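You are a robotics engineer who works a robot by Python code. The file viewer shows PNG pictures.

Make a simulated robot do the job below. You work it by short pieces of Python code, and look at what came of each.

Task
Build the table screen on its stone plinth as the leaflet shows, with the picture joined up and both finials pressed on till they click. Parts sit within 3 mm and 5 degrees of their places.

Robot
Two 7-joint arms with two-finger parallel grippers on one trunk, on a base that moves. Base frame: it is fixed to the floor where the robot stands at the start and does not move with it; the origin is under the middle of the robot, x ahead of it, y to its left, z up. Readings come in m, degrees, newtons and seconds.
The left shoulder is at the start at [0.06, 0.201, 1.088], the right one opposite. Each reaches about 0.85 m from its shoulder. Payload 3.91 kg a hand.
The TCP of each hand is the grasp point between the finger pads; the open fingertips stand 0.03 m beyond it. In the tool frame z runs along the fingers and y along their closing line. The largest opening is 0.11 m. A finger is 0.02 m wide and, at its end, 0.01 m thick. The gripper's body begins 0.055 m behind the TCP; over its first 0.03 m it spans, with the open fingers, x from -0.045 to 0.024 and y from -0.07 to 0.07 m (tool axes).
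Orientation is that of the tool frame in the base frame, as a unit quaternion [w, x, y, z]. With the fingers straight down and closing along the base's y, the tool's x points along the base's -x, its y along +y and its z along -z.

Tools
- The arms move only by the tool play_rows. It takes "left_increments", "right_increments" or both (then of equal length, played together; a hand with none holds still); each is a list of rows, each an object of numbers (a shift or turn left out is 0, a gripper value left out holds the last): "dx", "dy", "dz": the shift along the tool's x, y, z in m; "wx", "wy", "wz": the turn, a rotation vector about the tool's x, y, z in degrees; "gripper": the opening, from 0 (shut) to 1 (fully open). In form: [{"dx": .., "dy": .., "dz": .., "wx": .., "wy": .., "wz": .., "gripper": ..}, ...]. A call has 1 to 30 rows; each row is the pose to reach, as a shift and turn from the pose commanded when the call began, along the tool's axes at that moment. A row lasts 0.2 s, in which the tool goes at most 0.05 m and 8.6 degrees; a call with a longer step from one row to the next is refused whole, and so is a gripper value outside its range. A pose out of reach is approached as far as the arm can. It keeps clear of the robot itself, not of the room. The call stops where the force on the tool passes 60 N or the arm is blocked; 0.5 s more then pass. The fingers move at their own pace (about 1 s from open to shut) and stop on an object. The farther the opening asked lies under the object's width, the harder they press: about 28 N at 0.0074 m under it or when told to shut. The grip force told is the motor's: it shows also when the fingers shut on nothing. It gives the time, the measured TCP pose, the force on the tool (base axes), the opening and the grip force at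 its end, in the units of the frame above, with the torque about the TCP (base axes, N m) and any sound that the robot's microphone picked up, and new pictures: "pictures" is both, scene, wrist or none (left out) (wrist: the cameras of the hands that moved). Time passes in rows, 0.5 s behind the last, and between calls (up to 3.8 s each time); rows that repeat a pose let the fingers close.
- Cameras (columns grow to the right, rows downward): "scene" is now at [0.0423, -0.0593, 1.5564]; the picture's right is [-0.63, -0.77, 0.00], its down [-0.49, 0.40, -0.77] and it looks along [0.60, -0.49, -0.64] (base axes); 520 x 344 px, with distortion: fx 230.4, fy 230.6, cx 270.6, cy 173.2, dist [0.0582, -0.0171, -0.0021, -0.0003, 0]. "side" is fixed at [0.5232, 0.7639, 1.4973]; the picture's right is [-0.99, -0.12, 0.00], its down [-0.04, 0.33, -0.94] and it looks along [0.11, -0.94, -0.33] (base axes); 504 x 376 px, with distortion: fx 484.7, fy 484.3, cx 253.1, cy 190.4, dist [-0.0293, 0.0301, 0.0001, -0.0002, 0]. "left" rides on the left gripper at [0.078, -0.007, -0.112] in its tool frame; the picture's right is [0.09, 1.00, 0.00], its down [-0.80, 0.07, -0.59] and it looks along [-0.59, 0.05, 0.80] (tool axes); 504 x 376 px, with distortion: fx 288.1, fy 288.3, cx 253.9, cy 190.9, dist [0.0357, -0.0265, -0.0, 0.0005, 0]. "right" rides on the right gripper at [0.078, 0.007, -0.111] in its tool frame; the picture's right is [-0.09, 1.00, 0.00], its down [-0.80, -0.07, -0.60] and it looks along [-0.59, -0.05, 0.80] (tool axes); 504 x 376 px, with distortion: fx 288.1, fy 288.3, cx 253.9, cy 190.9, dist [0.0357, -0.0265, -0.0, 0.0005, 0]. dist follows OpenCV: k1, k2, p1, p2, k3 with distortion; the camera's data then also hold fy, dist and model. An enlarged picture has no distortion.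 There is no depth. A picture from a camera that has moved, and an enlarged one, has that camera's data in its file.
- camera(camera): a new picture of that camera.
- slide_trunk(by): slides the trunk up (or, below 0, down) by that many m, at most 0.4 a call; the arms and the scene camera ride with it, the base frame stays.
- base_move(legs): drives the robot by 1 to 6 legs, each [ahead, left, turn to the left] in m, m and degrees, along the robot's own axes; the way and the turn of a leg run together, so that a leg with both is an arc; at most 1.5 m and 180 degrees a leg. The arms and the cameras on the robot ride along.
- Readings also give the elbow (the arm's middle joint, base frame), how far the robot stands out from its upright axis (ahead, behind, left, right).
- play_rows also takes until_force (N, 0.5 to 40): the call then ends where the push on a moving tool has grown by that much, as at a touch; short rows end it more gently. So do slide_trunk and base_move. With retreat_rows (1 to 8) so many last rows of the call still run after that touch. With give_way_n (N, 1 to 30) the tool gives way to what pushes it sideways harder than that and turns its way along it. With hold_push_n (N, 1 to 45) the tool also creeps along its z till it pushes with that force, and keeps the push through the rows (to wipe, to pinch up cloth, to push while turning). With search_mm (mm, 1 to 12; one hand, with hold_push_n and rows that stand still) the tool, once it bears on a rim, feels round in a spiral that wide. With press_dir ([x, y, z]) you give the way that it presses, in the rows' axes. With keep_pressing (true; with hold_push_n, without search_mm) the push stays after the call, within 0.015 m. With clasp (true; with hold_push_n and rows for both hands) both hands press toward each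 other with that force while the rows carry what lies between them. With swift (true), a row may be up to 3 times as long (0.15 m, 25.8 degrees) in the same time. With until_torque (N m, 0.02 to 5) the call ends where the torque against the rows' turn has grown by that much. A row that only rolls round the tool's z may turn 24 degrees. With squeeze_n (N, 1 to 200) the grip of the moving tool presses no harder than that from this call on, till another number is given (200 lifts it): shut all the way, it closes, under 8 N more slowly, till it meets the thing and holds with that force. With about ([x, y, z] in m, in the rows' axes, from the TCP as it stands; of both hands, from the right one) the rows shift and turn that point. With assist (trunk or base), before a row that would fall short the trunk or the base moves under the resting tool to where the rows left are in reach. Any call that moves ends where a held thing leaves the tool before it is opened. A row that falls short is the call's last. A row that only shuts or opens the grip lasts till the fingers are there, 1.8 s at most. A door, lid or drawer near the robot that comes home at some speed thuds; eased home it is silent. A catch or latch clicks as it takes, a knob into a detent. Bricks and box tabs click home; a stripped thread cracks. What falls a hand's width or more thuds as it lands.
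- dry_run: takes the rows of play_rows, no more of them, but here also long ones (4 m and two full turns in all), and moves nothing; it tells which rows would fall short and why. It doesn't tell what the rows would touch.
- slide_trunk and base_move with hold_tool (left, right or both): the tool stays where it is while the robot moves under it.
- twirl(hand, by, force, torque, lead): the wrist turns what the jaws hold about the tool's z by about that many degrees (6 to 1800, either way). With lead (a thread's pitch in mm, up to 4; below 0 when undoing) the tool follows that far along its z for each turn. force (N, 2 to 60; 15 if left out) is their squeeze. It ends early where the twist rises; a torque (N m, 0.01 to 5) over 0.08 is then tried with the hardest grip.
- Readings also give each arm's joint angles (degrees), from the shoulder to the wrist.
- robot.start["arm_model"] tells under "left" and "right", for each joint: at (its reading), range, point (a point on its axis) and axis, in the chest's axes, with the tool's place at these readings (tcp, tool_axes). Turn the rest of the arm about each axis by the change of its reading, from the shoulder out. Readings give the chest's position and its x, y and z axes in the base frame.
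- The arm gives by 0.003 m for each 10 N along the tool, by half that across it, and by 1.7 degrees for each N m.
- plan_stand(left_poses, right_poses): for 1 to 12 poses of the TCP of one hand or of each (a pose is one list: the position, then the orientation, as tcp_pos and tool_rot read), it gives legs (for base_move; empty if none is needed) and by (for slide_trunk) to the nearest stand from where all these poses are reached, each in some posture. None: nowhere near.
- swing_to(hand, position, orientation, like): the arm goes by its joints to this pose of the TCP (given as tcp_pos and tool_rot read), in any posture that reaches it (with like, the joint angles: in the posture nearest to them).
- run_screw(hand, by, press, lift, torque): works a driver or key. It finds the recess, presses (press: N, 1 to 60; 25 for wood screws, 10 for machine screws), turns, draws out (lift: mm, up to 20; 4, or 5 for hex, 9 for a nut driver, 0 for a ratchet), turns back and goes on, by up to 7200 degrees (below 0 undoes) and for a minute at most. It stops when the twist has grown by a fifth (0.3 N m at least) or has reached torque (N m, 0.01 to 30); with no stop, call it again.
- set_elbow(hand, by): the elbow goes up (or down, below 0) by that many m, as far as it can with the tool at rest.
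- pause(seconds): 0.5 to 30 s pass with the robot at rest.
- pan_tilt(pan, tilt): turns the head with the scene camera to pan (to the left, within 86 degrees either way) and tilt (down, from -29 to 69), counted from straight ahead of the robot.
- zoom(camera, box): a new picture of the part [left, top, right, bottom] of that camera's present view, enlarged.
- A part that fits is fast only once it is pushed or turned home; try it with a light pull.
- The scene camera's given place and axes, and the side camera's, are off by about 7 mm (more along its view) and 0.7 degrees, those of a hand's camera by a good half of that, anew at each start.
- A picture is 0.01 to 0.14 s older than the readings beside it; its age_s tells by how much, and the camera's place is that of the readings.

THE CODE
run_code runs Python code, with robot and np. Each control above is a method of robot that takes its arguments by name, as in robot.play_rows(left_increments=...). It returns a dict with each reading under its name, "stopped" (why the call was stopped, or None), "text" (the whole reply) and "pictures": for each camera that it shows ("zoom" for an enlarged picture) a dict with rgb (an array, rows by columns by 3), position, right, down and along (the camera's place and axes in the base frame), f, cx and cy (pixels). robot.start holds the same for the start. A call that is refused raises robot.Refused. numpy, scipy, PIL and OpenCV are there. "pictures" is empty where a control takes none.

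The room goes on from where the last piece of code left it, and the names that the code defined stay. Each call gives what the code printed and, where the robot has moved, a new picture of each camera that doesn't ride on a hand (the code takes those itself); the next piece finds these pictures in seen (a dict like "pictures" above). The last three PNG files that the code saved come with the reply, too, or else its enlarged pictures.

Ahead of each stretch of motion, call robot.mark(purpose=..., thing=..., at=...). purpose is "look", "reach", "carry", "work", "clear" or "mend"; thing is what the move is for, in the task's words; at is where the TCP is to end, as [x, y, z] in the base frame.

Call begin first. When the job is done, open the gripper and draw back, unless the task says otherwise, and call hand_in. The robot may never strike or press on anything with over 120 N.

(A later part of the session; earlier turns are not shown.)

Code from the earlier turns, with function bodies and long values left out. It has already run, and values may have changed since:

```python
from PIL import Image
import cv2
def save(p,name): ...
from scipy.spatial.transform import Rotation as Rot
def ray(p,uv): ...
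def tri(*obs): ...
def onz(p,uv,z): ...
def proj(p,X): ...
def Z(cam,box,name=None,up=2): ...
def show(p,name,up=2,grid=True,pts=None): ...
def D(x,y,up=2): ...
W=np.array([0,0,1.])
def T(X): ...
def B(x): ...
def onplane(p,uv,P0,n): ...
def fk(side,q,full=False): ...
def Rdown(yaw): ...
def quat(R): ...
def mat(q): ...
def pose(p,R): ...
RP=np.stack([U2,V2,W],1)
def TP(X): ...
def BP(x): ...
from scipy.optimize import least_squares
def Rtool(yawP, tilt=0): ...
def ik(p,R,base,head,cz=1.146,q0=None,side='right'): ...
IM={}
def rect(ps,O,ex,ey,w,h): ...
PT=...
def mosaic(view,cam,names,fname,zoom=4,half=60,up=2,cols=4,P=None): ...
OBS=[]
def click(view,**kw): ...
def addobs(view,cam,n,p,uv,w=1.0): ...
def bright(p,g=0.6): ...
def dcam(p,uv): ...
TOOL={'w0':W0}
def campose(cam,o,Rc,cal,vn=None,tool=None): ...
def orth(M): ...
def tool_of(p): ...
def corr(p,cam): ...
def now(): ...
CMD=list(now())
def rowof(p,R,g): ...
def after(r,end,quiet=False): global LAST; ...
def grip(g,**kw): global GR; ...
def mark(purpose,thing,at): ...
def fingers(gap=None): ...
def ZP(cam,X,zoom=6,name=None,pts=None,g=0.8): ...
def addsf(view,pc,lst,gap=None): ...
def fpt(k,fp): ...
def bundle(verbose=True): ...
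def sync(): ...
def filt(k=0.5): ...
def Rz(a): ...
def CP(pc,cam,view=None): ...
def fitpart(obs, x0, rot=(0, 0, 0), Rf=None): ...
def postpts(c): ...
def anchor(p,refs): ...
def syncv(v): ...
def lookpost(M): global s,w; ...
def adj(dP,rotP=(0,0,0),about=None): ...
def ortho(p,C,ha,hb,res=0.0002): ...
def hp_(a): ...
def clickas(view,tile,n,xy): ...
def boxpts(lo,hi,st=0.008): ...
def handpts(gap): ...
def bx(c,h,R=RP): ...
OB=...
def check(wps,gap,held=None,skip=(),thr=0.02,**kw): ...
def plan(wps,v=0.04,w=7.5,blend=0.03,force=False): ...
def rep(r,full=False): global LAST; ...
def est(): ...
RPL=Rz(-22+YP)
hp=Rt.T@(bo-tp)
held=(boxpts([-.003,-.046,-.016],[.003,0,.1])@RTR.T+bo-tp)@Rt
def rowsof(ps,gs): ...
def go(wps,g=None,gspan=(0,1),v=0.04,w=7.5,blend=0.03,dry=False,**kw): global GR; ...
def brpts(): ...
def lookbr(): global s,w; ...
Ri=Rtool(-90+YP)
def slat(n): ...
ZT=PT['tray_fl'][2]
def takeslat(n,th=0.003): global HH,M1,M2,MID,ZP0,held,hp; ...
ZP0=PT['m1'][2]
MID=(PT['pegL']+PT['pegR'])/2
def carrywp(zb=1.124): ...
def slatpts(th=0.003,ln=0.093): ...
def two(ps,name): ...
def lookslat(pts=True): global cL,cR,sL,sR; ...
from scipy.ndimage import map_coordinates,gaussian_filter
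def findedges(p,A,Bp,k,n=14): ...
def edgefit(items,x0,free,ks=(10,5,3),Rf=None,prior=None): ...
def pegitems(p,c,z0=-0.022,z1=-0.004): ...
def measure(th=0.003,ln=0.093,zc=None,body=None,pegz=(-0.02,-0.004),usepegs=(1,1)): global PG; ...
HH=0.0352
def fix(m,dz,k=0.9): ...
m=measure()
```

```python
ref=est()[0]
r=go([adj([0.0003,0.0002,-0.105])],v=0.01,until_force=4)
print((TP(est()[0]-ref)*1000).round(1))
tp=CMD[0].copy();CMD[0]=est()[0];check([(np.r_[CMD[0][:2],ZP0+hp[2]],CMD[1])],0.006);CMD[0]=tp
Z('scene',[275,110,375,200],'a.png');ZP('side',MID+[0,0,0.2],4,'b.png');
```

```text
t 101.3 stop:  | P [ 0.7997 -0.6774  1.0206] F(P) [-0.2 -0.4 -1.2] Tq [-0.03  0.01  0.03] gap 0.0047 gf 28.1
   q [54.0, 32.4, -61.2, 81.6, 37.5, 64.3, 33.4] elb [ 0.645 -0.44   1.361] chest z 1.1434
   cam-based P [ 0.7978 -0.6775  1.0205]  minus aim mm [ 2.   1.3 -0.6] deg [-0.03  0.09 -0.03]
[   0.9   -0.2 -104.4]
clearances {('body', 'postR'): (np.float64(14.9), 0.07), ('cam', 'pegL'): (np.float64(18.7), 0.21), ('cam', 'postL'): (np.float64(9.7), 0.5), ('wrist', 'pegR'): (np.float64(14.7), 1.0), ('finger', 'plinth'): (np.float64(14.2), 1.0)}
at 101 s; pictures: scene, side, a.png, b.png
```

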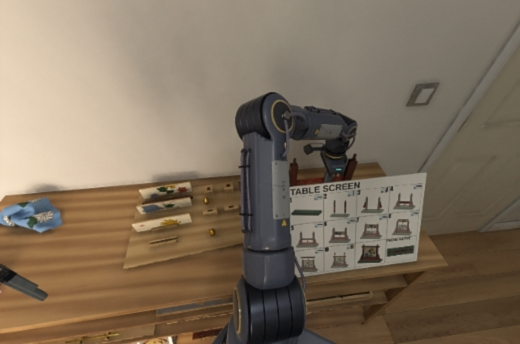

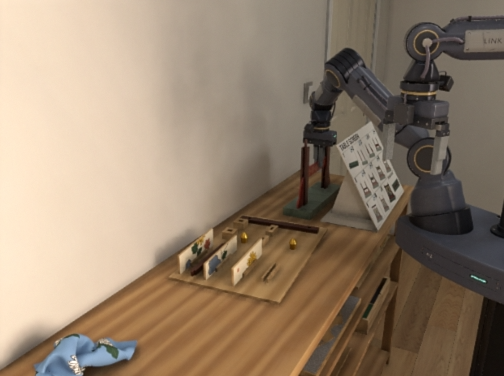

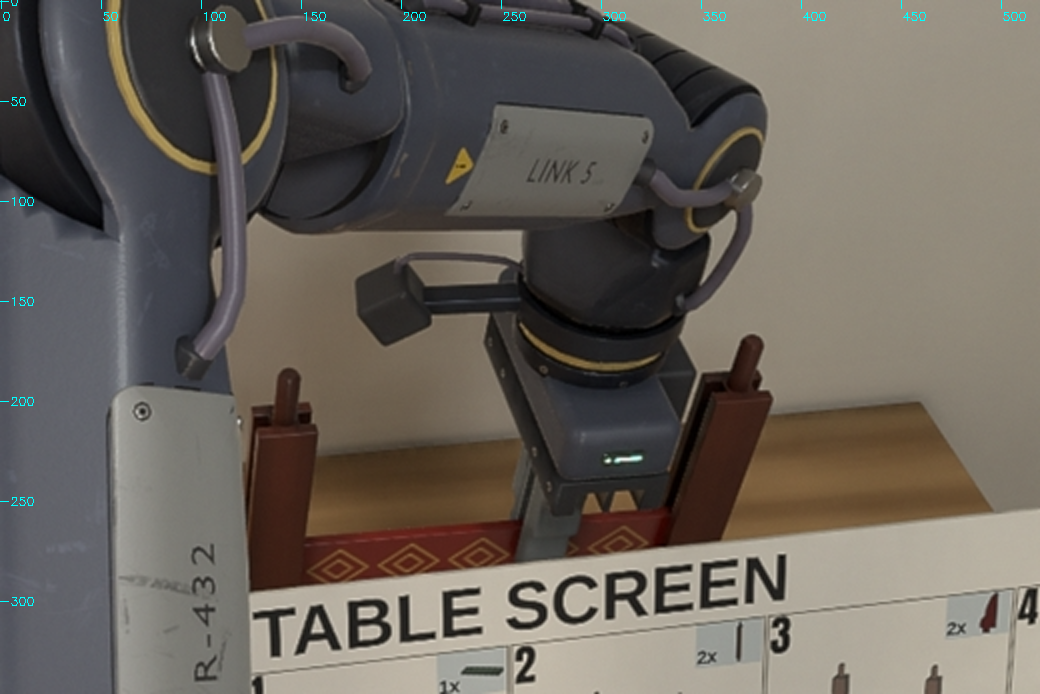

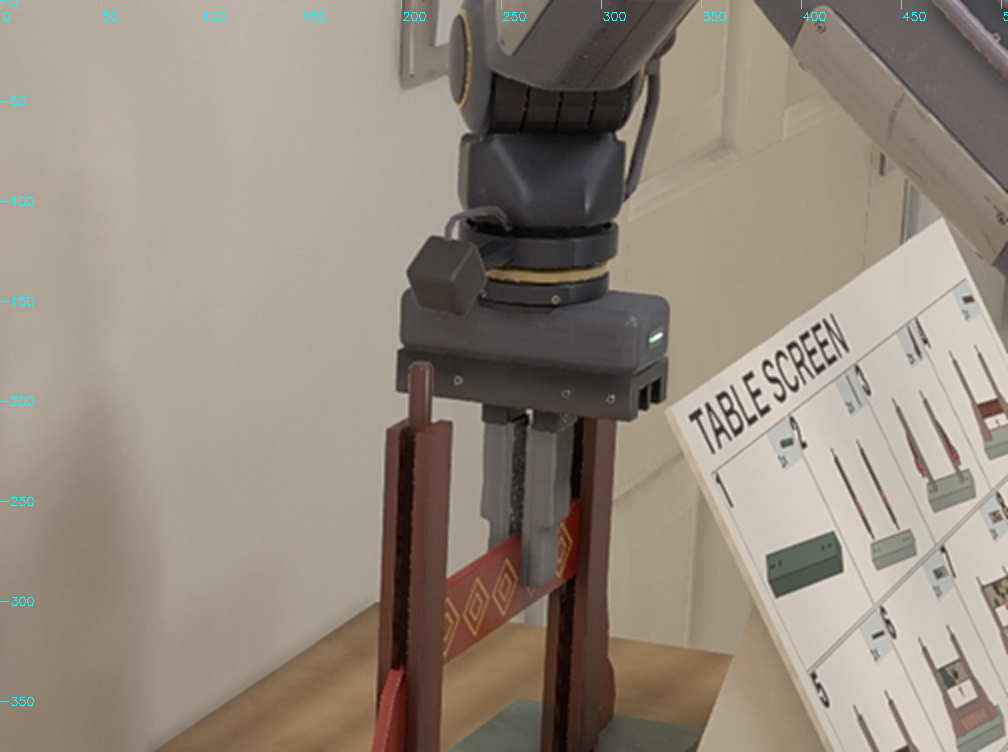

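```python
r=go([adj([-0.0003,0.0,-0.083]),adj([-0.0003,0.0,-0.093])+(0.003,)],v=0.01,until_force=5,blend=0.001)
print((TP(est()[0]-ref)*1000).round(1))
ZP('side',MID+[0,0,0.03],7,'a.png');ZP('side',MID+[0,0,0.2],4,'b.png');
```

```text
t 106.1 stop: stopped in row 14 (right hand): the force on the tool changed by as mu | P [ 0.799  -0.6784  0.9319] F(P) [-0.1 -1.   1.2] Tq [0.02 0.01 0.04] gap 0.0047 gf 28.7
   q [60.0, 41.0, -53.6, 83.8, 44.8, 54.8, 28.8] elb [ 0.675 -0.454  1.319] chest z 1.1433
   cam-based P [ 0.797 -0.678  0.932]  minus aim mm [1.5 0.9 3.9] deg [ 0.   -0.03  0.16]
[   0.2   -0.9 -193. ]
at 106 s; pictures: scene, side, a.png, b.png
```

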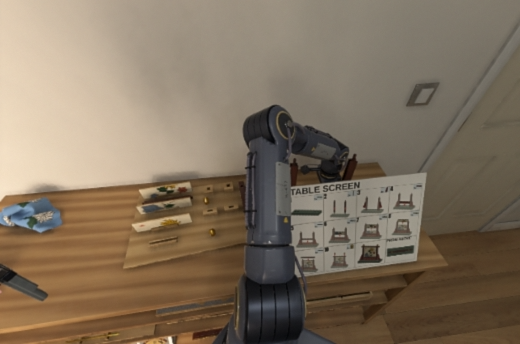

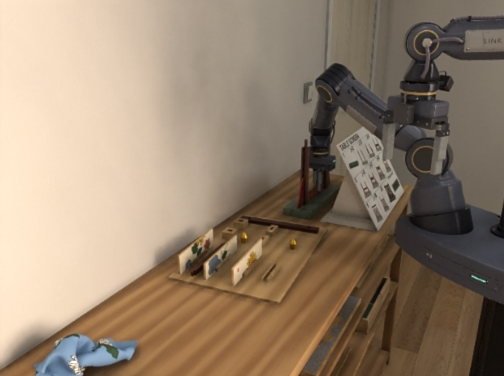

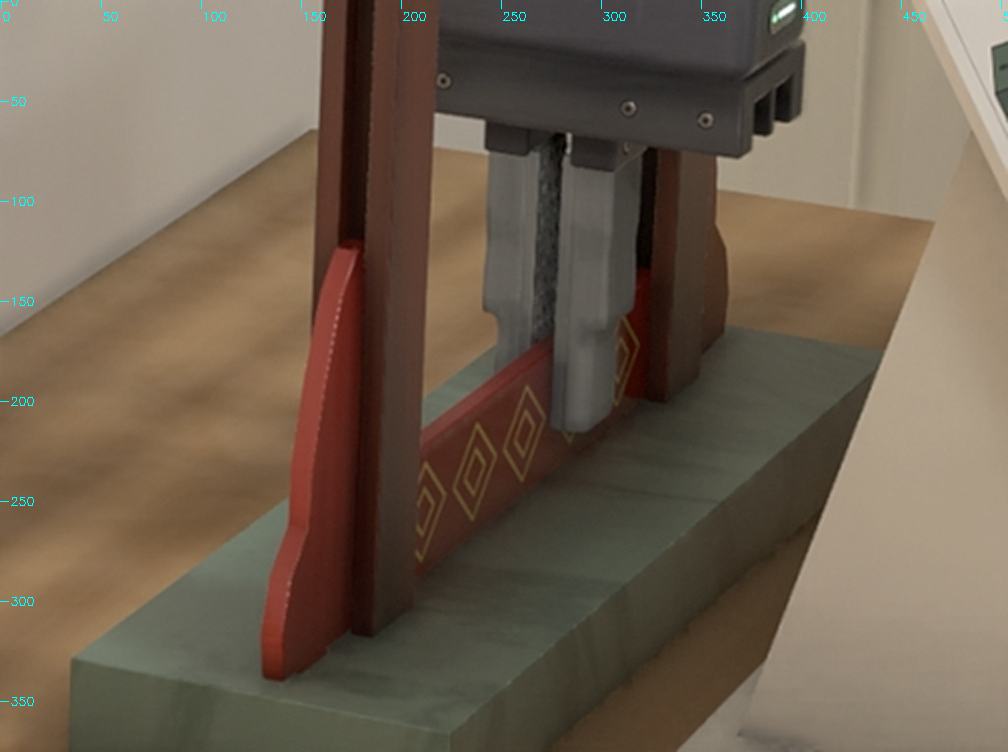

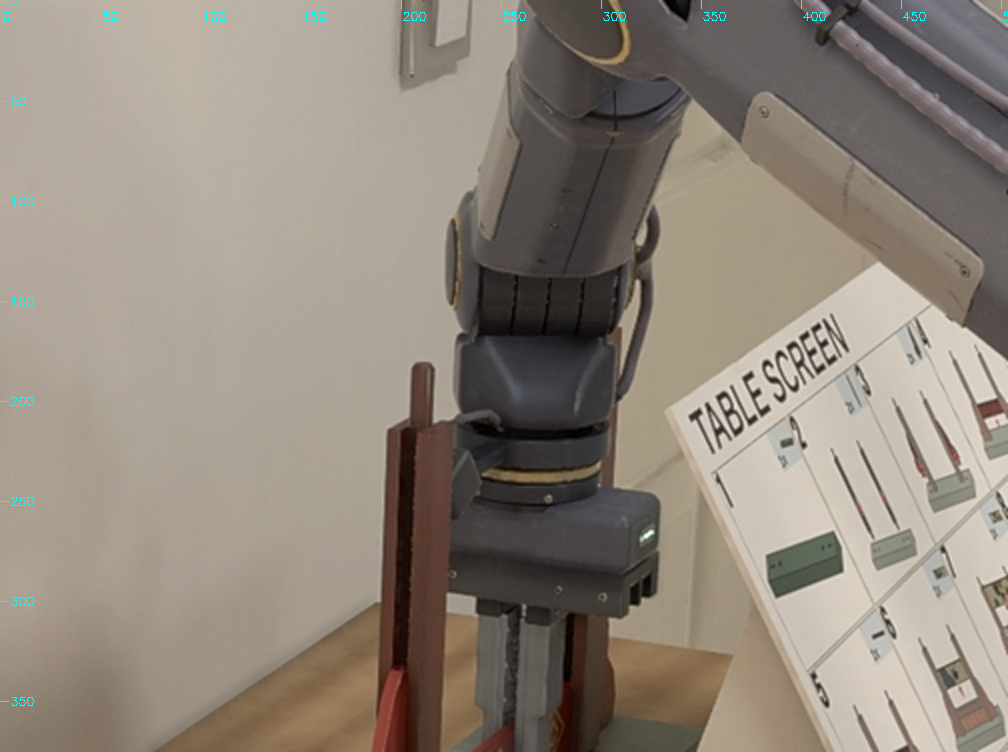

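```python
bundle(False)
c,y,l=slat('rail');print(TP(c),y,l)
Rr=Rtool(-90+y);gr=c+Rz(-22+y)@[0,-.0275,0];gr[2]=ZT+0.0325
def outwp():
    a=CMD[0].copy();a[2]=max(1.0,a[2]+0.02);b=CMD[0].copy();b[2]=1.165
    return [(a,CMD[1],0.02),(b,CMD[1],0.035)]
wpa=outwp()
wpb=[(BP([0.80,-0.50,1.17]),Ri),(gr+BP([0,-0.03,0.11]),Rr),(gr+[0,0,0.06],Rr,0.02)]
check(wpa+wpb,0.024);go(wpa+wpb+[(gr,Rr)],dry=True)
mark('clear','apron',wpa[-1][0])
r=grip(0.21)
r=go(wpa)
mark('reach','lower rail',gr)
r=go(wpb)
mosaic('w11','right',['railTR','fin2','topTR','botTR','midTR','fin1'],'a.png');TOOL['w11']=now()
IM['w11']=ZP('right',gr-[0,0,0.02]+BP([0,-0.01,0]),2,'b.png',g=0.6,pts=[c+Rz(-22+y)@[x,yy,0] for x in(-.008,.008) for yy in(-.086,-.06,-.03,0,.03)])
```

```text
[ 0.871  -0.0762  0.8832] 3.9176440331478743 0.1840084707236131
clearances {('finger', 'plinth'): (np.float64(17.8), 0.01), ('body', 'postR'): (np.float64(14.3), 0.05), ('wrist', 'pegR'): (np.float64(14.8), 0.01), ('cam', 'postL'): (np.float64(10.2), 0.01), ('cam', 'pegL'): (np.float64(19.3), 0.06), ('finger', 'mid'): (np.float64(15.8), 1.0), ('finger', 'bot'): (np.float64(18.3), 1.0)}
30 rows every row is in reach
t 106.8 stop:  | P [ 0.7976 -0.6769  0.9307] F(P) [ 0.  -0.9  0.3] Tq [-0.02 -0.02 -0.01] gap 0.0229 gf 0.0
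   q [59.9, 41.0, -53.7, 83.7, 44.8, 54.8, 29.0] elb [ 0.675 -0.451  1.317] chest z 1.1434
   cam-based P [ 0.7986 -0.6764  0.9327]  minus aim mm [1.6 1.6 0.7] deg [0.11 0.07 0.11]
t 109.9 stop:  | P [ 0.7989 -0.6779  1.1644] F(P) [ 0.5 -0.4  0.1] Tq [ 0.05 -0.01 -0.01] gap 0.0229 gf 0.0
   q [48.1, 21.0, -67.7, 69.1, 26.7, 83.0, 41.2] elb [ 0.595 -0.445  1.41 ] chest z 1.1429
   cam-based P [ 0.797  -0.678   1.1635]  minus aim mm [ 0.1  0.  -1.5] deg [0.15 0.1  0.09]
t 115.0 stop:  | P [ 0.8725 -0.1013  0.9601] F(P) [ 0.9 -0.9 -0.2] Tq [ 0.02 -0.02 -0.03] gap 0.0229 gf 0.1
   q [4.7, 61.4, -52.7, 54.4, 30.0, 67.1, 105.2] elb [ 0.598 -0.198  1.29 ] chest z 1.1429
   cam-based P [ 0.8724 -0.102   0.961 ]  minus aim mm [-0.5  1.6  0.6] deg [ 0.15 -0.07  0.06]
at 115 s; pictures: scene, side, a.png, b.png
```

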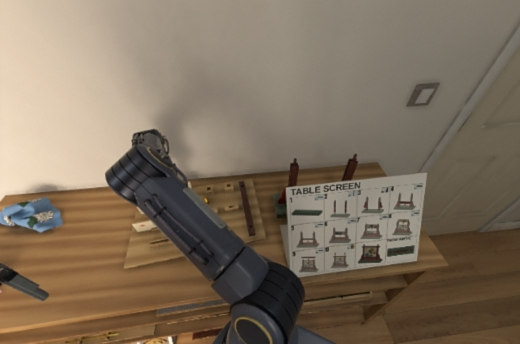

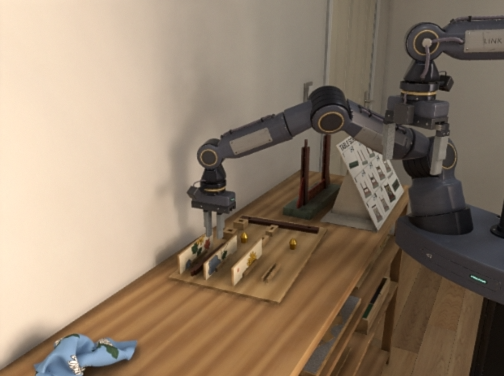

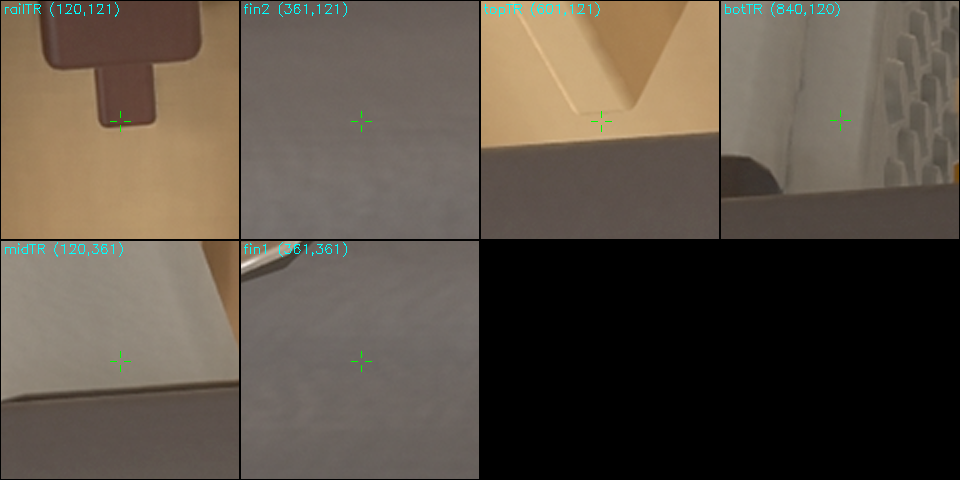

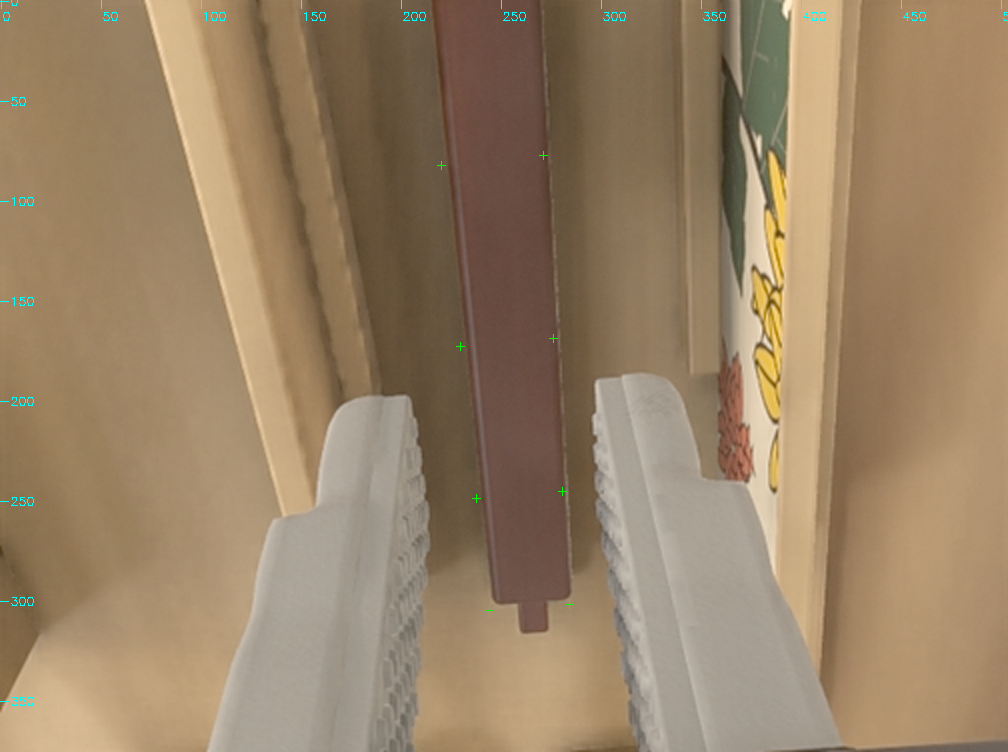

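```python
w=IM['w11'];zr=0.883
q=[onz(w,D(*xy),zr) for xy in[(450,165),(549,157),(492,600),(572,595),(535,632),(532,602)]]
A_=(q[0]+q[1])/2;B_=(q[2]+q[3])/2;d=TP(A_-B_);yr=np.degrees(np.arctan2(-d[0],d[1]));print('yaw',yr,'w',np.linalg.norm(q[0]-q[1]),np.linalg.norm(q[2]-q[3]),'tongue',np.linalg.norm(q[4]-q[5]))
yr=(yr+y)/2;Ry=Rz(-22+yr);Rr=Rtool(-90+yr)
PT['railTR']=q[4].copy();PT['railTL']=q[4]+Ry@[0,.186,0];OBS[:]=[o for o in OBS if not o['n'].startswith('rail')]
print('ridges',Ry.T@(onz(w,D(372,370),.878)-q[4]),Ry.T@(onz(w,D(693,370),.878)-q[4]))
c=q[4]+Ry@[0,.093,0];gr=c+Ry@[0,-.028,0];gr[2]=ZT+0.033
CMD[0]=TOOL['w11'][0];print((TP(gr-CMD[0])*1000).round(1))
r=go([(gr+[0,0,0.03],Rr),(gr,Rr,0.006)],g=0.205,v=0.012,until_force=5)
ZP('right',gr-[0,0,0.02],2,'b.png',g=0.6);ZP('side',gr-[0,0,0.02],8,'a.png');
```

```text
yaw 3.6761026048282055 w 0.015483649472970876 0.0159097398573197 tongue 0.00751091064711469
ridges [-0.0254  0.0572 -0.005 ] [ 0.0317  0.0521 -0.005 ]
[  1.5  -1.5 -60.1]
t 118.0 stop:  | P [ 0.8748 -0.1039  0.9012] F(P) [-0.5  0.1  0.2] Tq [ 0.01  0.01 -0.01] gap 0.0229 gf 0.1
   q [8.0, 66.6, -50.2, 54.1, 31.6, 61.5, 104.3] elb [ 0.611 -0.195  1.252] chest z 1.1429
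   cam-based P [ 0.8725 -0.1051  0.901 ]  minus aim mm [-1.4 -1.6  0.1] deg [0.18 0.01 0.24]
at 118 s; pictures: scene, side, b.png, a.png
```

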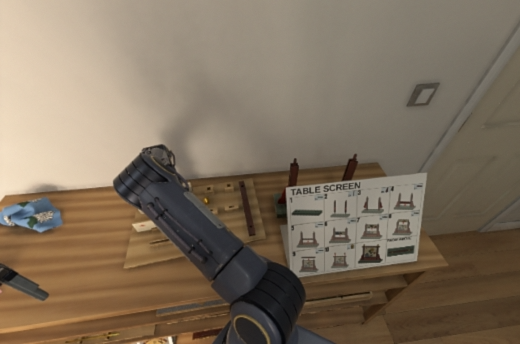

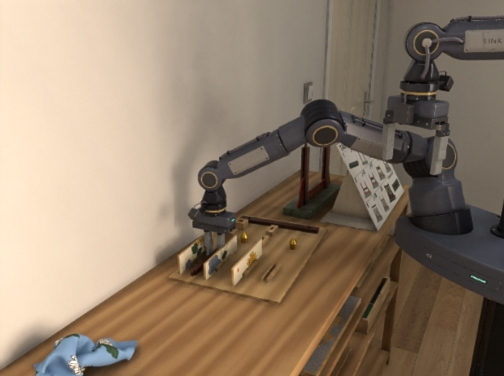

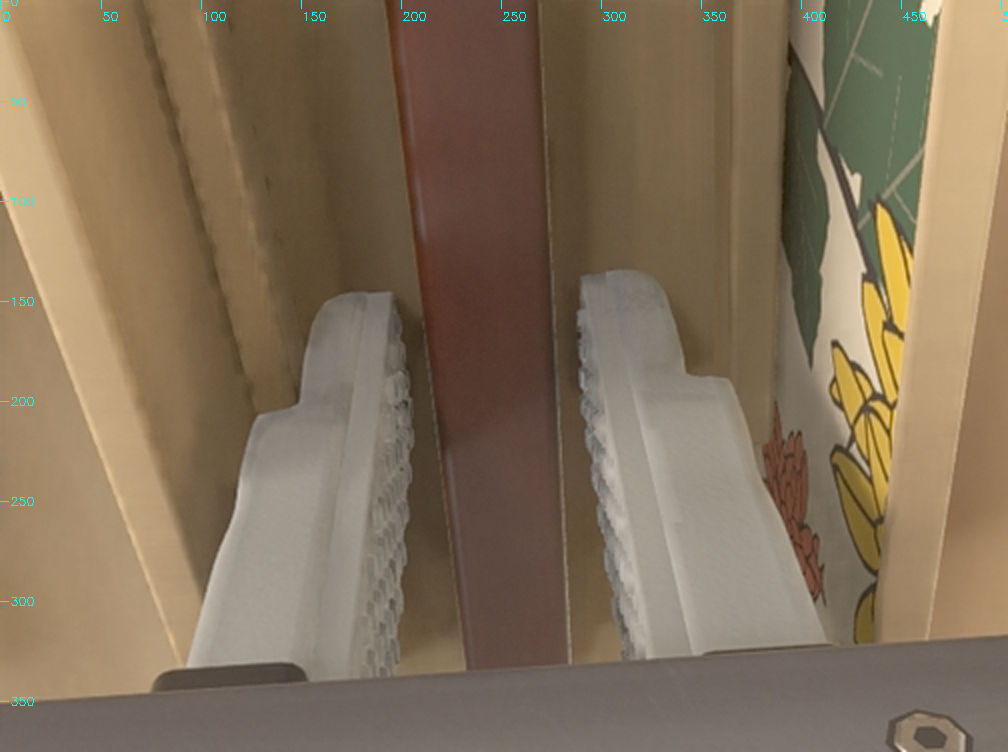

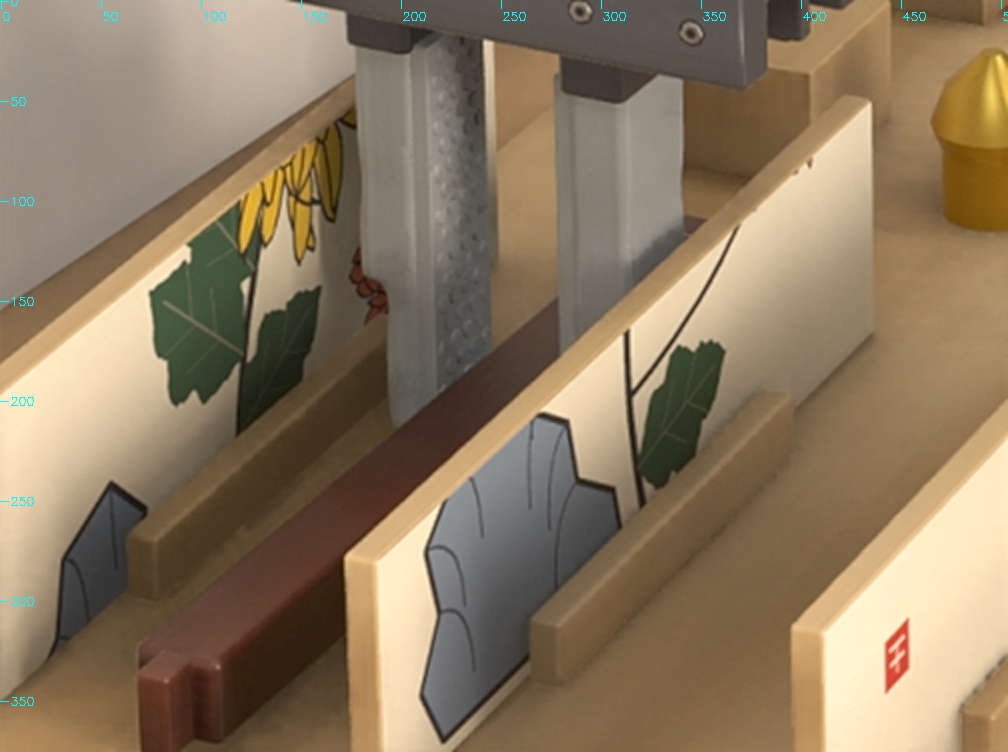

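```python
r=grip(0.0)
def takeslat(n,th=0.003,H=None):
    global hp,held,HH
    tp,Rt=est();c,y,l=slat(n);HH=H or c[2]-ZT-0.0005;o=c.copy();o[2]=ZT+0.0003
    hp=Rt.T@(o-tp);print('in hand',hp,'height',HH);hp[1]=0
    held=(boxpts([-th,-.093,0],[th,.093,HH])@Rz(y-22).T+o-tp)@Rt;OB.pop(n,None)
takeslat('rail',0.008,0.015)
MID=(PT['pegL']+PT['pegR'])/2;MID[2]=ZP0;print(TP(MID))
def carrywp(zb=1.124,lift=0.02,vl=0.008):
    e=MID-Ri@hp;e[2]=zb+hp[2]
    s0=TP(CMD[0]);e0=TP(e)
    return [(CMD[0]+[0,0,lift],CMD[1],vl,0.004),(BP([s0[0]+0.15*(e0[0]-s0[0]),s0[1]-0.04,s0[2]+0.14]),CMD[1],0.035,0.05),(BP([e0[0],-0.42,e0[2]+0.022]),Ri,0.04,0.05),(e+[0,0,0.022],Ri,0.04,0.015),(e,Ri,0.01)],MID-Ri@hp
filt(0.5)
wp,fin=carrywp(lift=0.05,vl=0.015);fin[2]+=0.035;check(wp,0.016,held);go(wp,dry=True)
mark('carry','lower rail',fin)
r=go(wp)
m=measure(body=(0.008,0.0858))
```

```text
t 118.7 stop:  | P [ 0.8751 -0.1033  0.9008] F(P) [ 0.5 -0.2 -0. ] Tq [0.04 0.05 0.02] gap 0.0148 gf 28.1
   q [8.1, 66.8, -50.2, 53.7, 31.6, 61.7, 104.4] elb [ 0.609 -0.194  1.255] chest z 1.1429
   cam-based P [ 0.8729 -0.1034  0.9005]  minus aim mm [-1.   0.1 -0.3] deg [0.13 0.1  0.34]
in hand [0.0278 0.0003 0.0325] height 0.015
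[ 0.7985 -0.6521  0.8873]
clearances {('finger', 'tray'): (np.float64(6.1), 0.01), ('finger', 'bot'): (np.float64(8.7), 0.01), ('finger', 'both'): (np.float64(5.7), 0.01), ('finger', 'mid'): (np.float64(11.4), 0.01), ('finger', 'midh'): (np.float64(8.5), 0.01), ('held', 'tray'): (np.float64(3.5), 0.01), ('held', 'both'): (np.float64(16.7), 0.01), ('held', 'midh'): (np.float64(16.5), 0.01), ('held', 'pegL'): (np.float64(6.8), 1.0), ('held', 'pegR'): (np.float64(6.7), 1.0)}
26 rows every row is in reach
t 124.3 stop:  | P [ 0.799  -0.6796  1.1556] F(P) [-0.4 -0.1 -0.4] Tq [-0.    0.01  0.  ] gap 0.0148 gf 28.1
   q [49.2, 22.0, -67.4, 69.8, 27.8, 81.9, 40.4] elb [ 0.599 -0.442  1.406] chest z 1.1444
   cam-based P [ 0.7986 -0.6804  1.1553]  minus aim mm [ 0.2 -0.4 -1.2] deg [ 0.06  0.01 -0.25]
peg L [ 0.7986 -0.5518  1.1173] d [-0.1  0.2  0. ] n [14, 14, 14, 14] 0.52
peg R [ 0.798  -0.7521  1.1173] d [-0.3  0.2  0. ] n [14, 14, 14, 14] 0.51
part [ 0.7997 -0.6533  1.1247] [-0.13  0.01 -0.31] vs hand [ 0.7 -1.   1.8] n [14, 14, 14, 14, 14, 14, 14, 14, 14, 14, 14, 14] 0.29
{'aL': 1.99, 'aR': 0.74, 'b': -1.31, 'zL': 1124.47, 'zR': 1124.88, 'span': 200.29}
at 124 s; pictures: scene, side, a.png
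```

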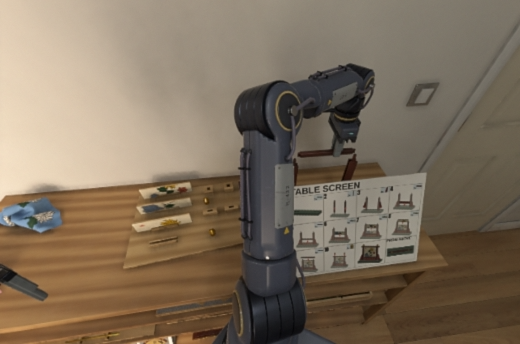

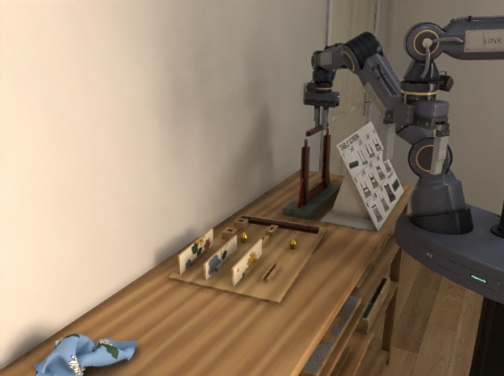

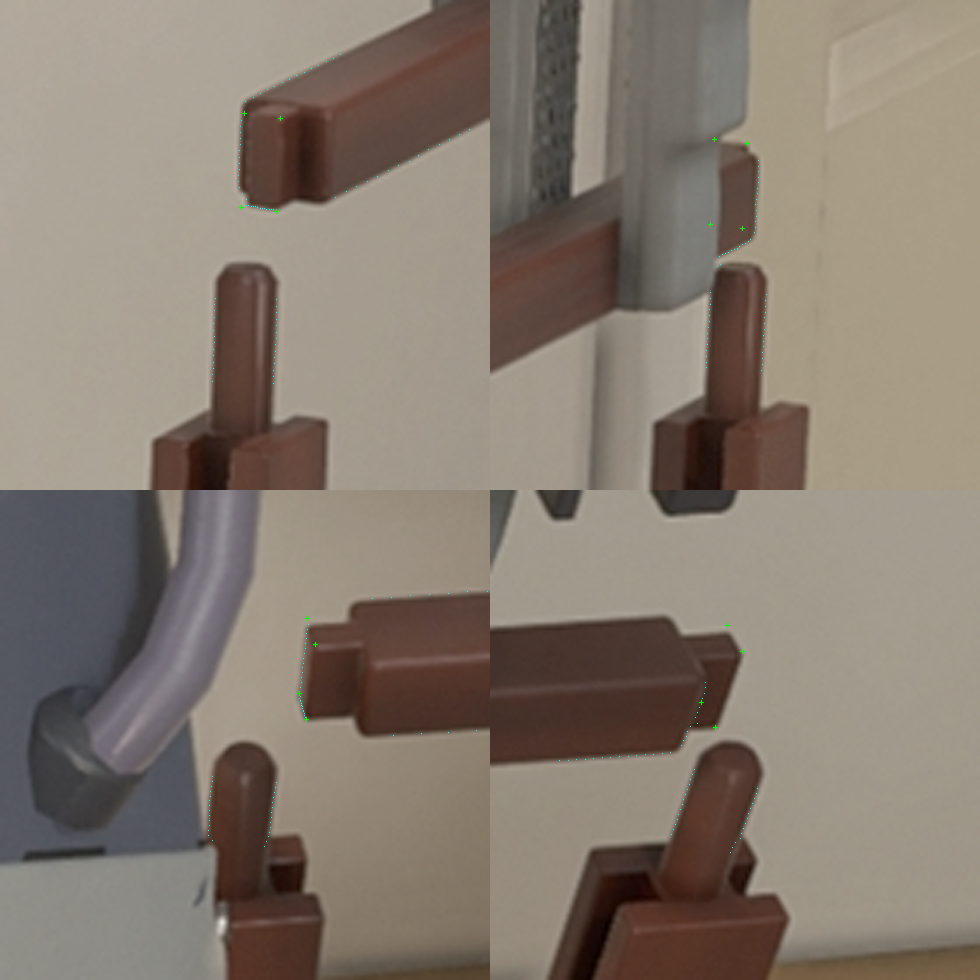

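```python
def measure(th=0.003,ln=0.093,zc=None,body=None,pegs=True):
    global PG
    tp,Rt=est();o=tp+Rt@hp;rv=TP(Rot.from_matrix(Rt@Ri.T).as_rotvec())
    zc=zc or (o[2]+0.012+1.105)/2;pics={}
    for cam in('side','scene'):
        for k in'LR':
            c=PT['peg'+k].copy();c[2]=zc;pics[cam+k]=ZP(cam,c,6)
    allE=[];PG={};low=o[2]<1.118
    for k in'LR':
        c=PT['peg'+k];its=pegitems(pics['side'+k],c,-0.02,-0.004)+pegitems(pics['scene'+k],c,-0.02,-0.004)
        its=[(p,a*[.97,.97,1],b*[.97,.97,1]) for p,a,b in its]
        if low and k=='R': its=its[1:]
        x,E,wf,md=edgefit(its,np.r_[TP(c),0,0,0],[1,1,0,0,0,0],ks=(3,2) if low else (5,3,2));PG[k]=x[:3];allE+=E
        print('peg',k,x[:3],'d',((x[:3]-TP(c))*1000).round(1),'n',[len(e[1]) for e in E],round(md,2))
    bt,bl=body or (th,ln);it=[]
    for cam in('side','scene'):
        L,R_=pics[cam+'L'],pics[cam+'R']
        z0=max(0,1.118-o[2]) if (cam=='side' and body is None) else 0
        if cam=='side' and body: it+=[(L,[bt,bl,0],[bt,bl,HH])] if not low else []
        else: it+=[(L,[th,ln,z0],[th,ln,HH])]
        if cam=='scene' and body: it+=[(R_,[-th,-ln,0],[-th,-ln,HH]),(R_,[bt,-bl,HH],[bt,-.06,HH])]
        else: it+=[(R_,[-bt,-bl,0],[-bt,-bl,HH])]
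        it+=[(L,[-bt,bl-0.01,0],[-bt,0.02,0]),(R_,[-bt,-bl,0],[-bt,-0.065,0]),(L,[bt,bl-0.01,HH],[bt,0.03,HH])]
        if not(low and cam=='side'): it+=[(L,[th,ln,0],[-th,ln,0])]
    x,E,wf,md=edgefit(it,np.r_[TP(o),rv],[1,1,1,1,0,1],ks=(5,3.5,2.5));allE+=E
    eL,eR=TP(wf([0,ln,0])),TP(wf([0,-ln,0]));mid=(PG['L']+PG['R'])/2
    print('part',x[:3],np.degrees(x[3:]).round(2),'hand rot',np.degrees(rv).round(2),'vs hand',((x[:3]-TP(o))*1000).round(1),'n',[len(e[1]) for e in E],round(md,2))
    res=dict(aL=eL[0]-PG['L'][0],aR=eR[0]-PG['R'][0],b=x[1]-mid[1],zL=eL[2],zR=eR[2],span=PG['L'][1]-PG['R'][1]);print({k:round(float(v)*1000,2) for k,v in res.items()})
    tiles=[]
    for key,p in pics.items():
        c=PT['peg'+key[-1]].copy();c[2]=zc;u,v=proj(p,c)[0];x0,y0=int(u)-70,int(v)-70;up=3.5
        im=cv2.copyMakeBorder(np.asarray(p['rgb']).astype(np.uint8),99,99,99,99,0)[y0+99:y0+239,x0+99:x0+239];im=cv2.resize(im,(490,490),interpolation=cv2.INTER_CUBIC);im=(255*(im/255.)**0.8).astype(np.uint8)
        for pp,X,q,nn in allE:
            if pp is p:
                for a_,b_ in q: cv2.circle(im,(int(round((a_-x0+.5)*up-.5)),int(round((b_-y0+.5)*up-.5))),0,(0,255,255),-1)
        for a_,b_ in proj(p,np.array([wf([xx,yy,zz]) for xx in(-th,th) for yy in(-ln,ln) for zz in(0,HH)])): cv2.drawMarker(im,(int(round((a_-x0+.5)*up-.5)),int(round((b_-y0+.5)*up-.5))),(0,255,0),cv2.MARKER_CROSS,5,1)
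        tiles.append(im)
    Image.fromarray(np.concatenate([np.concatenate(tiles[:2],1),np.concatenate(tiles[2:],1)],0)).save('a.png')
    res['o']=BP(x[:3]);res['hp']=Rt.T@(res['o']-tp);return res
m=measure(body=(0.008,0.0858))
hp=m['hp']*[1,0,1]
def fix(m,dz,k=0.9,ex=(0,0)):
    return adj([-k*(m['aL']+m['aR'])/2+ex[0],-k*m['b']+ex[1],dz],(0,0,-k*np.degrees((m['aR']-m['aL'])/0.186)),m['o'])
def tomouth(m,ex=(-0.0006,-0.0007)):
    dz=1.0933-min(m['zL'],m['zR'])
    return go([fix(m,-0.006,1,ex),fix(m,dz,1,ex)],v=0.01)
r=tomouth(m)
m=measure(body=(0.008,0.0858))
```

```text
peg L [ 0.7984 -0.5518  1.1173] d [-0.3  0.2  0. ] n [14, 14, 14, 14] 0.84
peg R [ 0.7979 -0.7519  1.1173] d [-0.4  0.4  0. ] n [14, 14, 14, 14] 0.61
part [ 0.7989 -0.6531  1.1249] [-0.07  0.01  0.07] hand rot [ 0.06  0.01 -0.25] vs hand [-0.1 -0.8  2. ] n [14, 14, 14, 14, 14, 14, 14, 14, 14, 14, 14, 14, 14] 0.3
{'aL': 0.78, 'aR': 0.7, 'b': -1.22, 'zL': 1124.78, 'zR': 1125.02, 'span': 200.09}
t 125.8 stop:  | P [ 0.7974 -0.679   1.1251] F(P) [ 0.3 -0.1 -1.2] Tq [-0.02  0.01 -0.02] gap 0.0148 gf 28.1
   q [49.6, 23.4, -66.3, 73.8, 28.9, 77.2, 39.1] elb [ 0.606 -0.442  1.399] chest z 1.1444
   cam-based P [ 0.7955 -0.6794  1.1249]  minus aim mm [-1.5 -0.  -0.2] deg [ 0.    0.06 -0.25]
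peg L [ 0.7994 -0.5516  1.1173] d [0.7 0.4 0. ] n [14, 14, 14, 14] 0.61
peg R [ 0.7977 -0.7527  1.1173] d [-0.6 -0.5  0. ] n [14, 11, 14] 0.2
part [ 0.7978 -0.6513  1.0938] [-1.24  0.06 -1.55] hand rot [ 0.    0.06 -0.23] vs hand [ 1.3  1.  -0.6] n [14, 14, 14, 14, 14, 12, 14, 14, 14, 14, 14] 0.48
{'aL': 1.35, 'aR': -2.78, 'b': 0.91, 'zL': 1091.78, 'zR': 1095.8, 'span': 201.05}
at 126 s; pictures: scene, side, a.png
```

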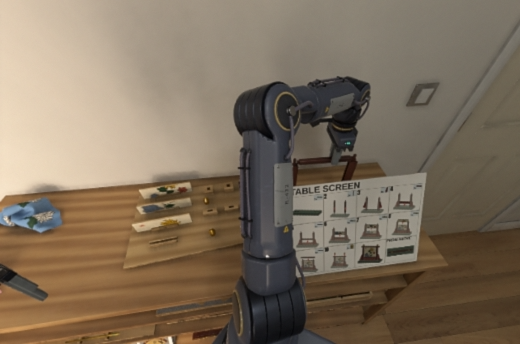

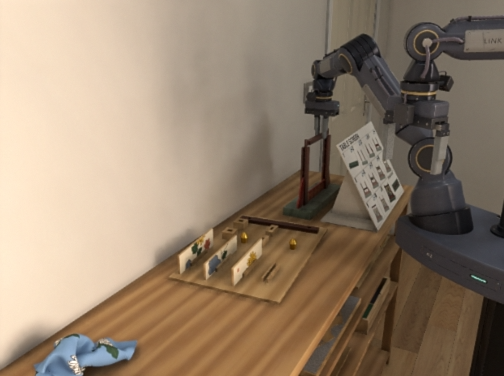

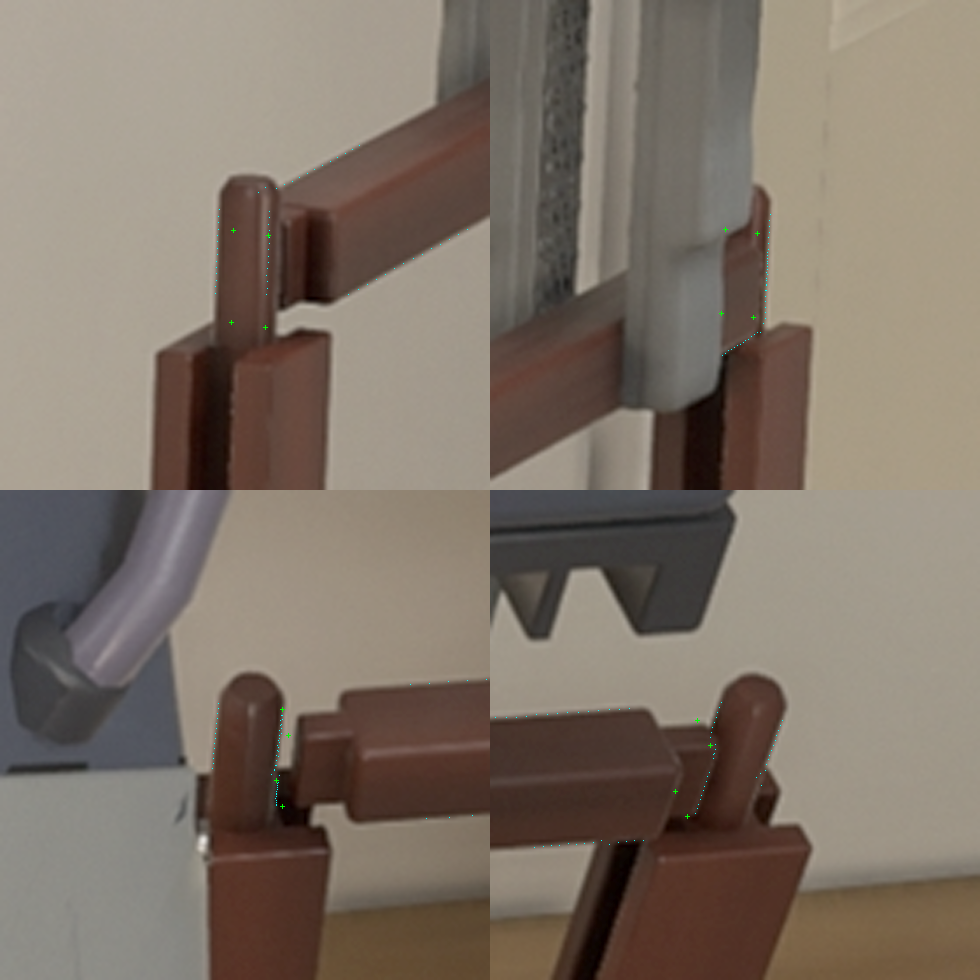

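```python
def jac(cam,X):
    p=ZP(cam,X,6);return np.stack([(proj(p,X+BP(e)*0.001)[0]-proj(p,X)[0])*3.5 for e in np.eye(3)],1)
XL=BP([0.791,-0.567,1.125]);XL2=BP([0.807,-0.567,1.125]);XR=BP([0.807,-0.739,1.125])
J=np.r_[jac('side',XL),jac('scene',XL2),jac('scene',XR)]
y_=np.array([1,188,-13,158,(648-753)-(668-731),(709-674)-(618-741)])
d,res_,_,_=np.linalg.lstsq(J,y_,rcond=None);print(d,(J@d-y_).round(1))
print('a',0.74+d[0],'b',-1.22+d[1],'z',1124.9+d[2])
```

```text
[ -1.4939  -0.6765 -30.6948] [ 1.1  1.3  0.1 -0.4 -0.4 -1.2]
a -0.7539206915182091 b -1.8964607019226893 z 1094.2052496725275
at 126 s; pictures: 589_zoom.png, 591_zoom.png, 593_zoom.png
```

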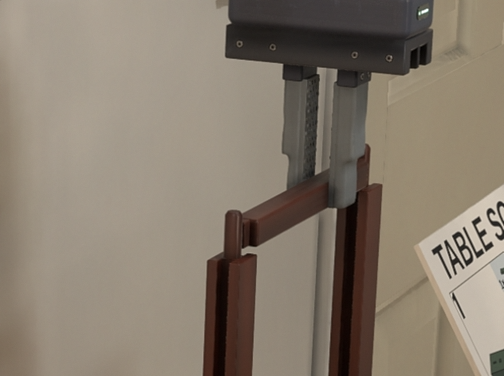

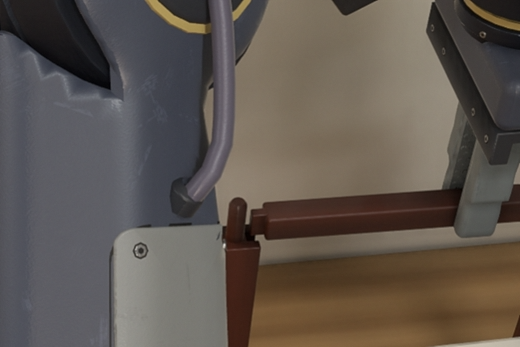

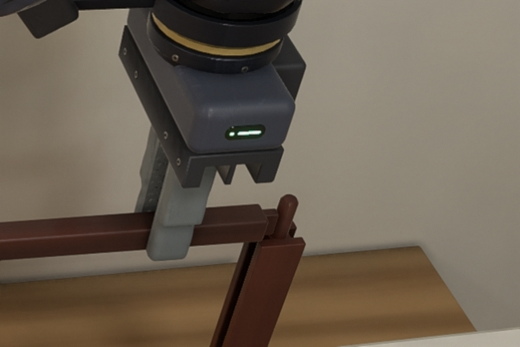

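```python
BOX={}
def snap():
    S={}
    for cam in('side','scene'):
        for k in'LR':
            if cam+k not in BOX:
                full=corr(robot.camera(camera=cam)['pictures'][cam],cam);H,Wd=full['rgb'].shape[:2];u,v=proj(full,PT['peg'+k]+[0,0,0.01])[0];BOX[cam+k]=[u-Wd/12,v-H/12,u+Wd/12,v+H/12]
            S[cam+k]=corr(Z(cam,BOX[cam+k]),cam)
    return S
def tm(p0,p1,uv,duv,h=9,sr=9):
    a=np.asarray(p0['rgb']).astype(np.float32);b=np.asarray(p1['rgb']).astype(np.float32)
    t=cv2.getRectSubPix(a,(2*h+1,2*h+1),tuple(map(float,np.round(uv))));c=np.round(uv)+np.round(duv)
    m_=cv2.matchTemplate(cv2.getRectSubPix(b,(2*(h+sr)+1,)*2,tuple(map(float,c))),t,cv2.TM_CCOEFF_NORMED)
    big=cv2.resize(m_,None,fx=11,fy=11,interpolation=cv2.INTER_CUBIC);j,i=np.unravel_index(big.argmax(),big.shape)
    return np.round(duv)+np.array([(i+.5)/11-.5-sr,(j+.5)/11-.5-sr]),float(m_.max())
def track(S0,S1,feats,guess):
    rows=[];
    for key,X in feats:
        p=S0[key];uv=proj(p,X)[0];du,sc_=tm(p,S1[key],uv,proj(p,X+guess)[0]-uv)
        st=PT['peg'+key[-1]]+BP([-.01,.013 if key[-1]=='L' else -.013,-.029]);d0,s0_=tm(p,S1[key],proj(p,st)[0],np.zeros(2),8,4)
        rows.append((p,X,du-d0));print('  ',key,du.round(1),round(sc_,2),'post',d0.round(1),round(s0_,2))
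    s_=least_squares(lambda d:np.concatenate([proj(p,X+BP(d))[0]-proj(p,X)[0]-du for p,X,du in rows]),TP(guess),x_scale=.001)
    print('shift mm',(s_.x*1000).round(2),'res px',s_.fun.round(1));return s_.x
pm=(PT['pegL']+PT['pegR'])/2;o=pm+BP([-0.00075,-0.0019,0]);o[2]=1.0942
S0=snap()
r=go([adj([0.0006,0.0016,-0.002])],v=0.002)
S1=snap()
railf=lambda o:[('sideL',o+BP([-.008,.0858,HH])),('sideL',o+BP([-.008,.0858,0.002])),('sceneL',o+BP([.008,.084,HH])),('sceneR',o+BP([.008,-.0858,HH]))]
d=track(S0,S1,railf(o),BP([0.0006,0.0016,-0.002]));o=o+BP(d);print('offset',(TP(o-pm)*1000).round(2),o[2])
```

```text
t 127.1 stop:  | P [ 0.7982 -0.6774  1.1212] F(P) [ 0.2 -0.3 -0.7] Tq [-0.01 -0.02 -0.03] gap 0.0148 gf 27.5
   q [49.2, 23.6, -66.2, 74.0, 28.9, 76.9, 39.4] elb [ 0.604 -0.44   1.4  ] chest z 1.1444
   cam-based P [ 0.7978 -0.6766  1.1245]  minus aim mm [0.1 1.2 1.4] deg [ 0.01  0.13 -0.29]
   sideL [-3.7  3.7] 0.99 post [ 0.  -0.1] 0.98
   sideL [ 5.5 -0.5] 0.89 post [ 0.  -0.1] 0.98
   sceneL [-5.4  1.4] 0.99 post [-2.  -1.5] 0.93
   sceneR [-6.2  1.5] 0.98 post [0.  0.2] 1.0
shift mm [-1.54  3.02 -0.09] res px [ 4.2 -2.2 -5.   2.1 -1.5 -0.5  1.9  1.1]
offset [ -2.29   1.12 -23.16] 1.0941117125354087
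at 127 s; pictures: scene, side, 605_zoom.png, 606_zoom.png, 607_zoom.png
```

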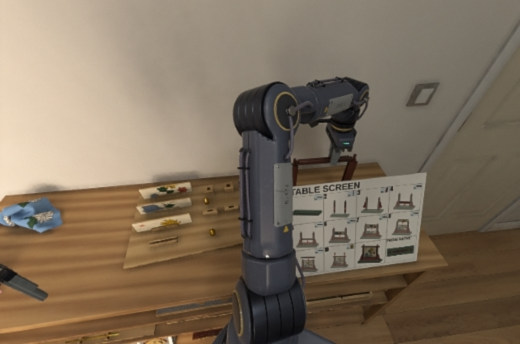

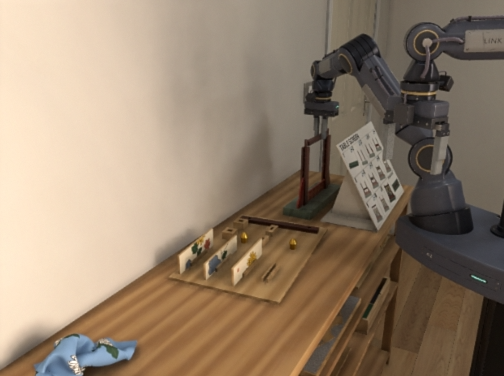

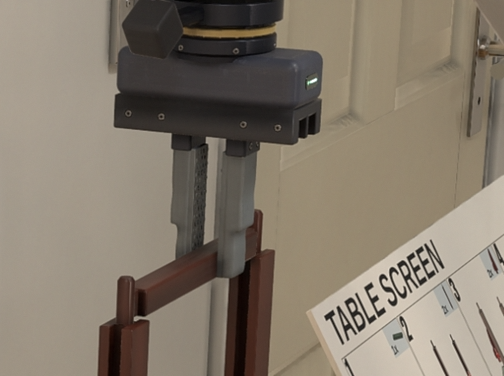

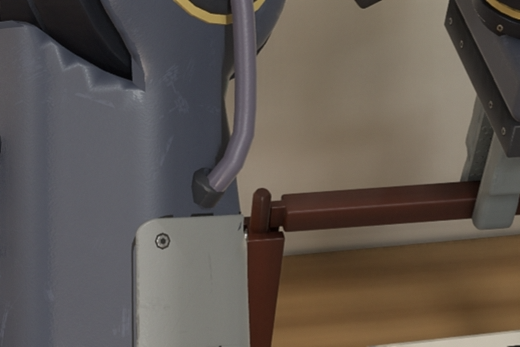

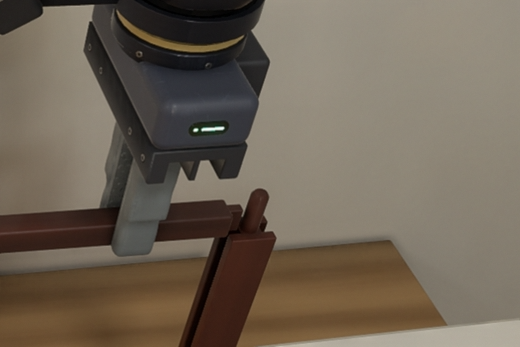

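```python
def track(S0,S1,feats,guess):
    rows=[];d0={}
    for cam in('side','scene'):
        p=S0[cam+'R'];d0[cam],s0_=tm(p,S1[cam+'R'],proj(p,PT['pegR']+BP([-.01,-.013,-.029]))[0],np.zeros(2),6,4);print('  post',cam,d0[cam].round(1),round(s0_,2))
    for key,X in feats:
        p=S0[key];uv=proj(p,X)[0];du,sc_=tm(p,S1[key],uv,proj(p,X+guess)[0]-uv)
        print('  ',key,du.round(1),round(sc_,2))
        if sc_>0.93: rows.append((p,X,du))
    s_=least_squares(lambda d:np.concatenate([proj(p,X+BP(d))[0]-proj(p,X)[0]-du for p,X,du in rows]),TP(guess),x_scale=.001,loss='soft_l1',f_scale=0.4)
    print('shift mm',(s_.x*1000).round(2),'res px',s_.fun.round(1));return s_.x
def tiles(S,name='a.png',z=1.1):
    T_=[]
    for key,p in S.items():
        c=PT['peg'+key[-1]].copy();c[2]=z;u,v=proj(p,c)[0];x0,y0=int(u)-49,int(v)-49
        im=np.asarray(p['rgb']).astype(np.uint8)[y0:y0+98,x0:x0+98];im=cv2.resize(im,(490,490),interpolation=cv2.INTER_CUBIC);T_.append((255*(im/255.)**0.7).astype(np.uint8))
    Image.fromarray(np.concatenate([np.concatenate(T_[:2],1),np.concatenate(T_[2:],1)],0)).save(name)
o=pm+BP([-0.00075,-0.0019,0]);o[2]=1.0942
d=track(S0,S1,railf(o),BP([0.0006,0.0016,-0.002]));o=o+BP(d);print('offset',(TP(o-pm)*1000).round(2),o[2]);tiles(S1)
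```

```text
post side [0. 0.] 1.0
  post scene [0. 0.] 1.0
   sideL [-3.7  3.7] 0.99
   sideL [ 5.5 -0.5] 0.89
   sceneL [-5.4  1.4] 0.99
   sceneR [-6.2  1.5] 0.98
shift mm [ 1.07  2.66 -1.71] res px [-0.   0.  -0.1  0.   0.1 -0. ]
offset [  0.32   0.76 -24.78] 1.0924873489160996
at 127 s; pictures: a.png
```

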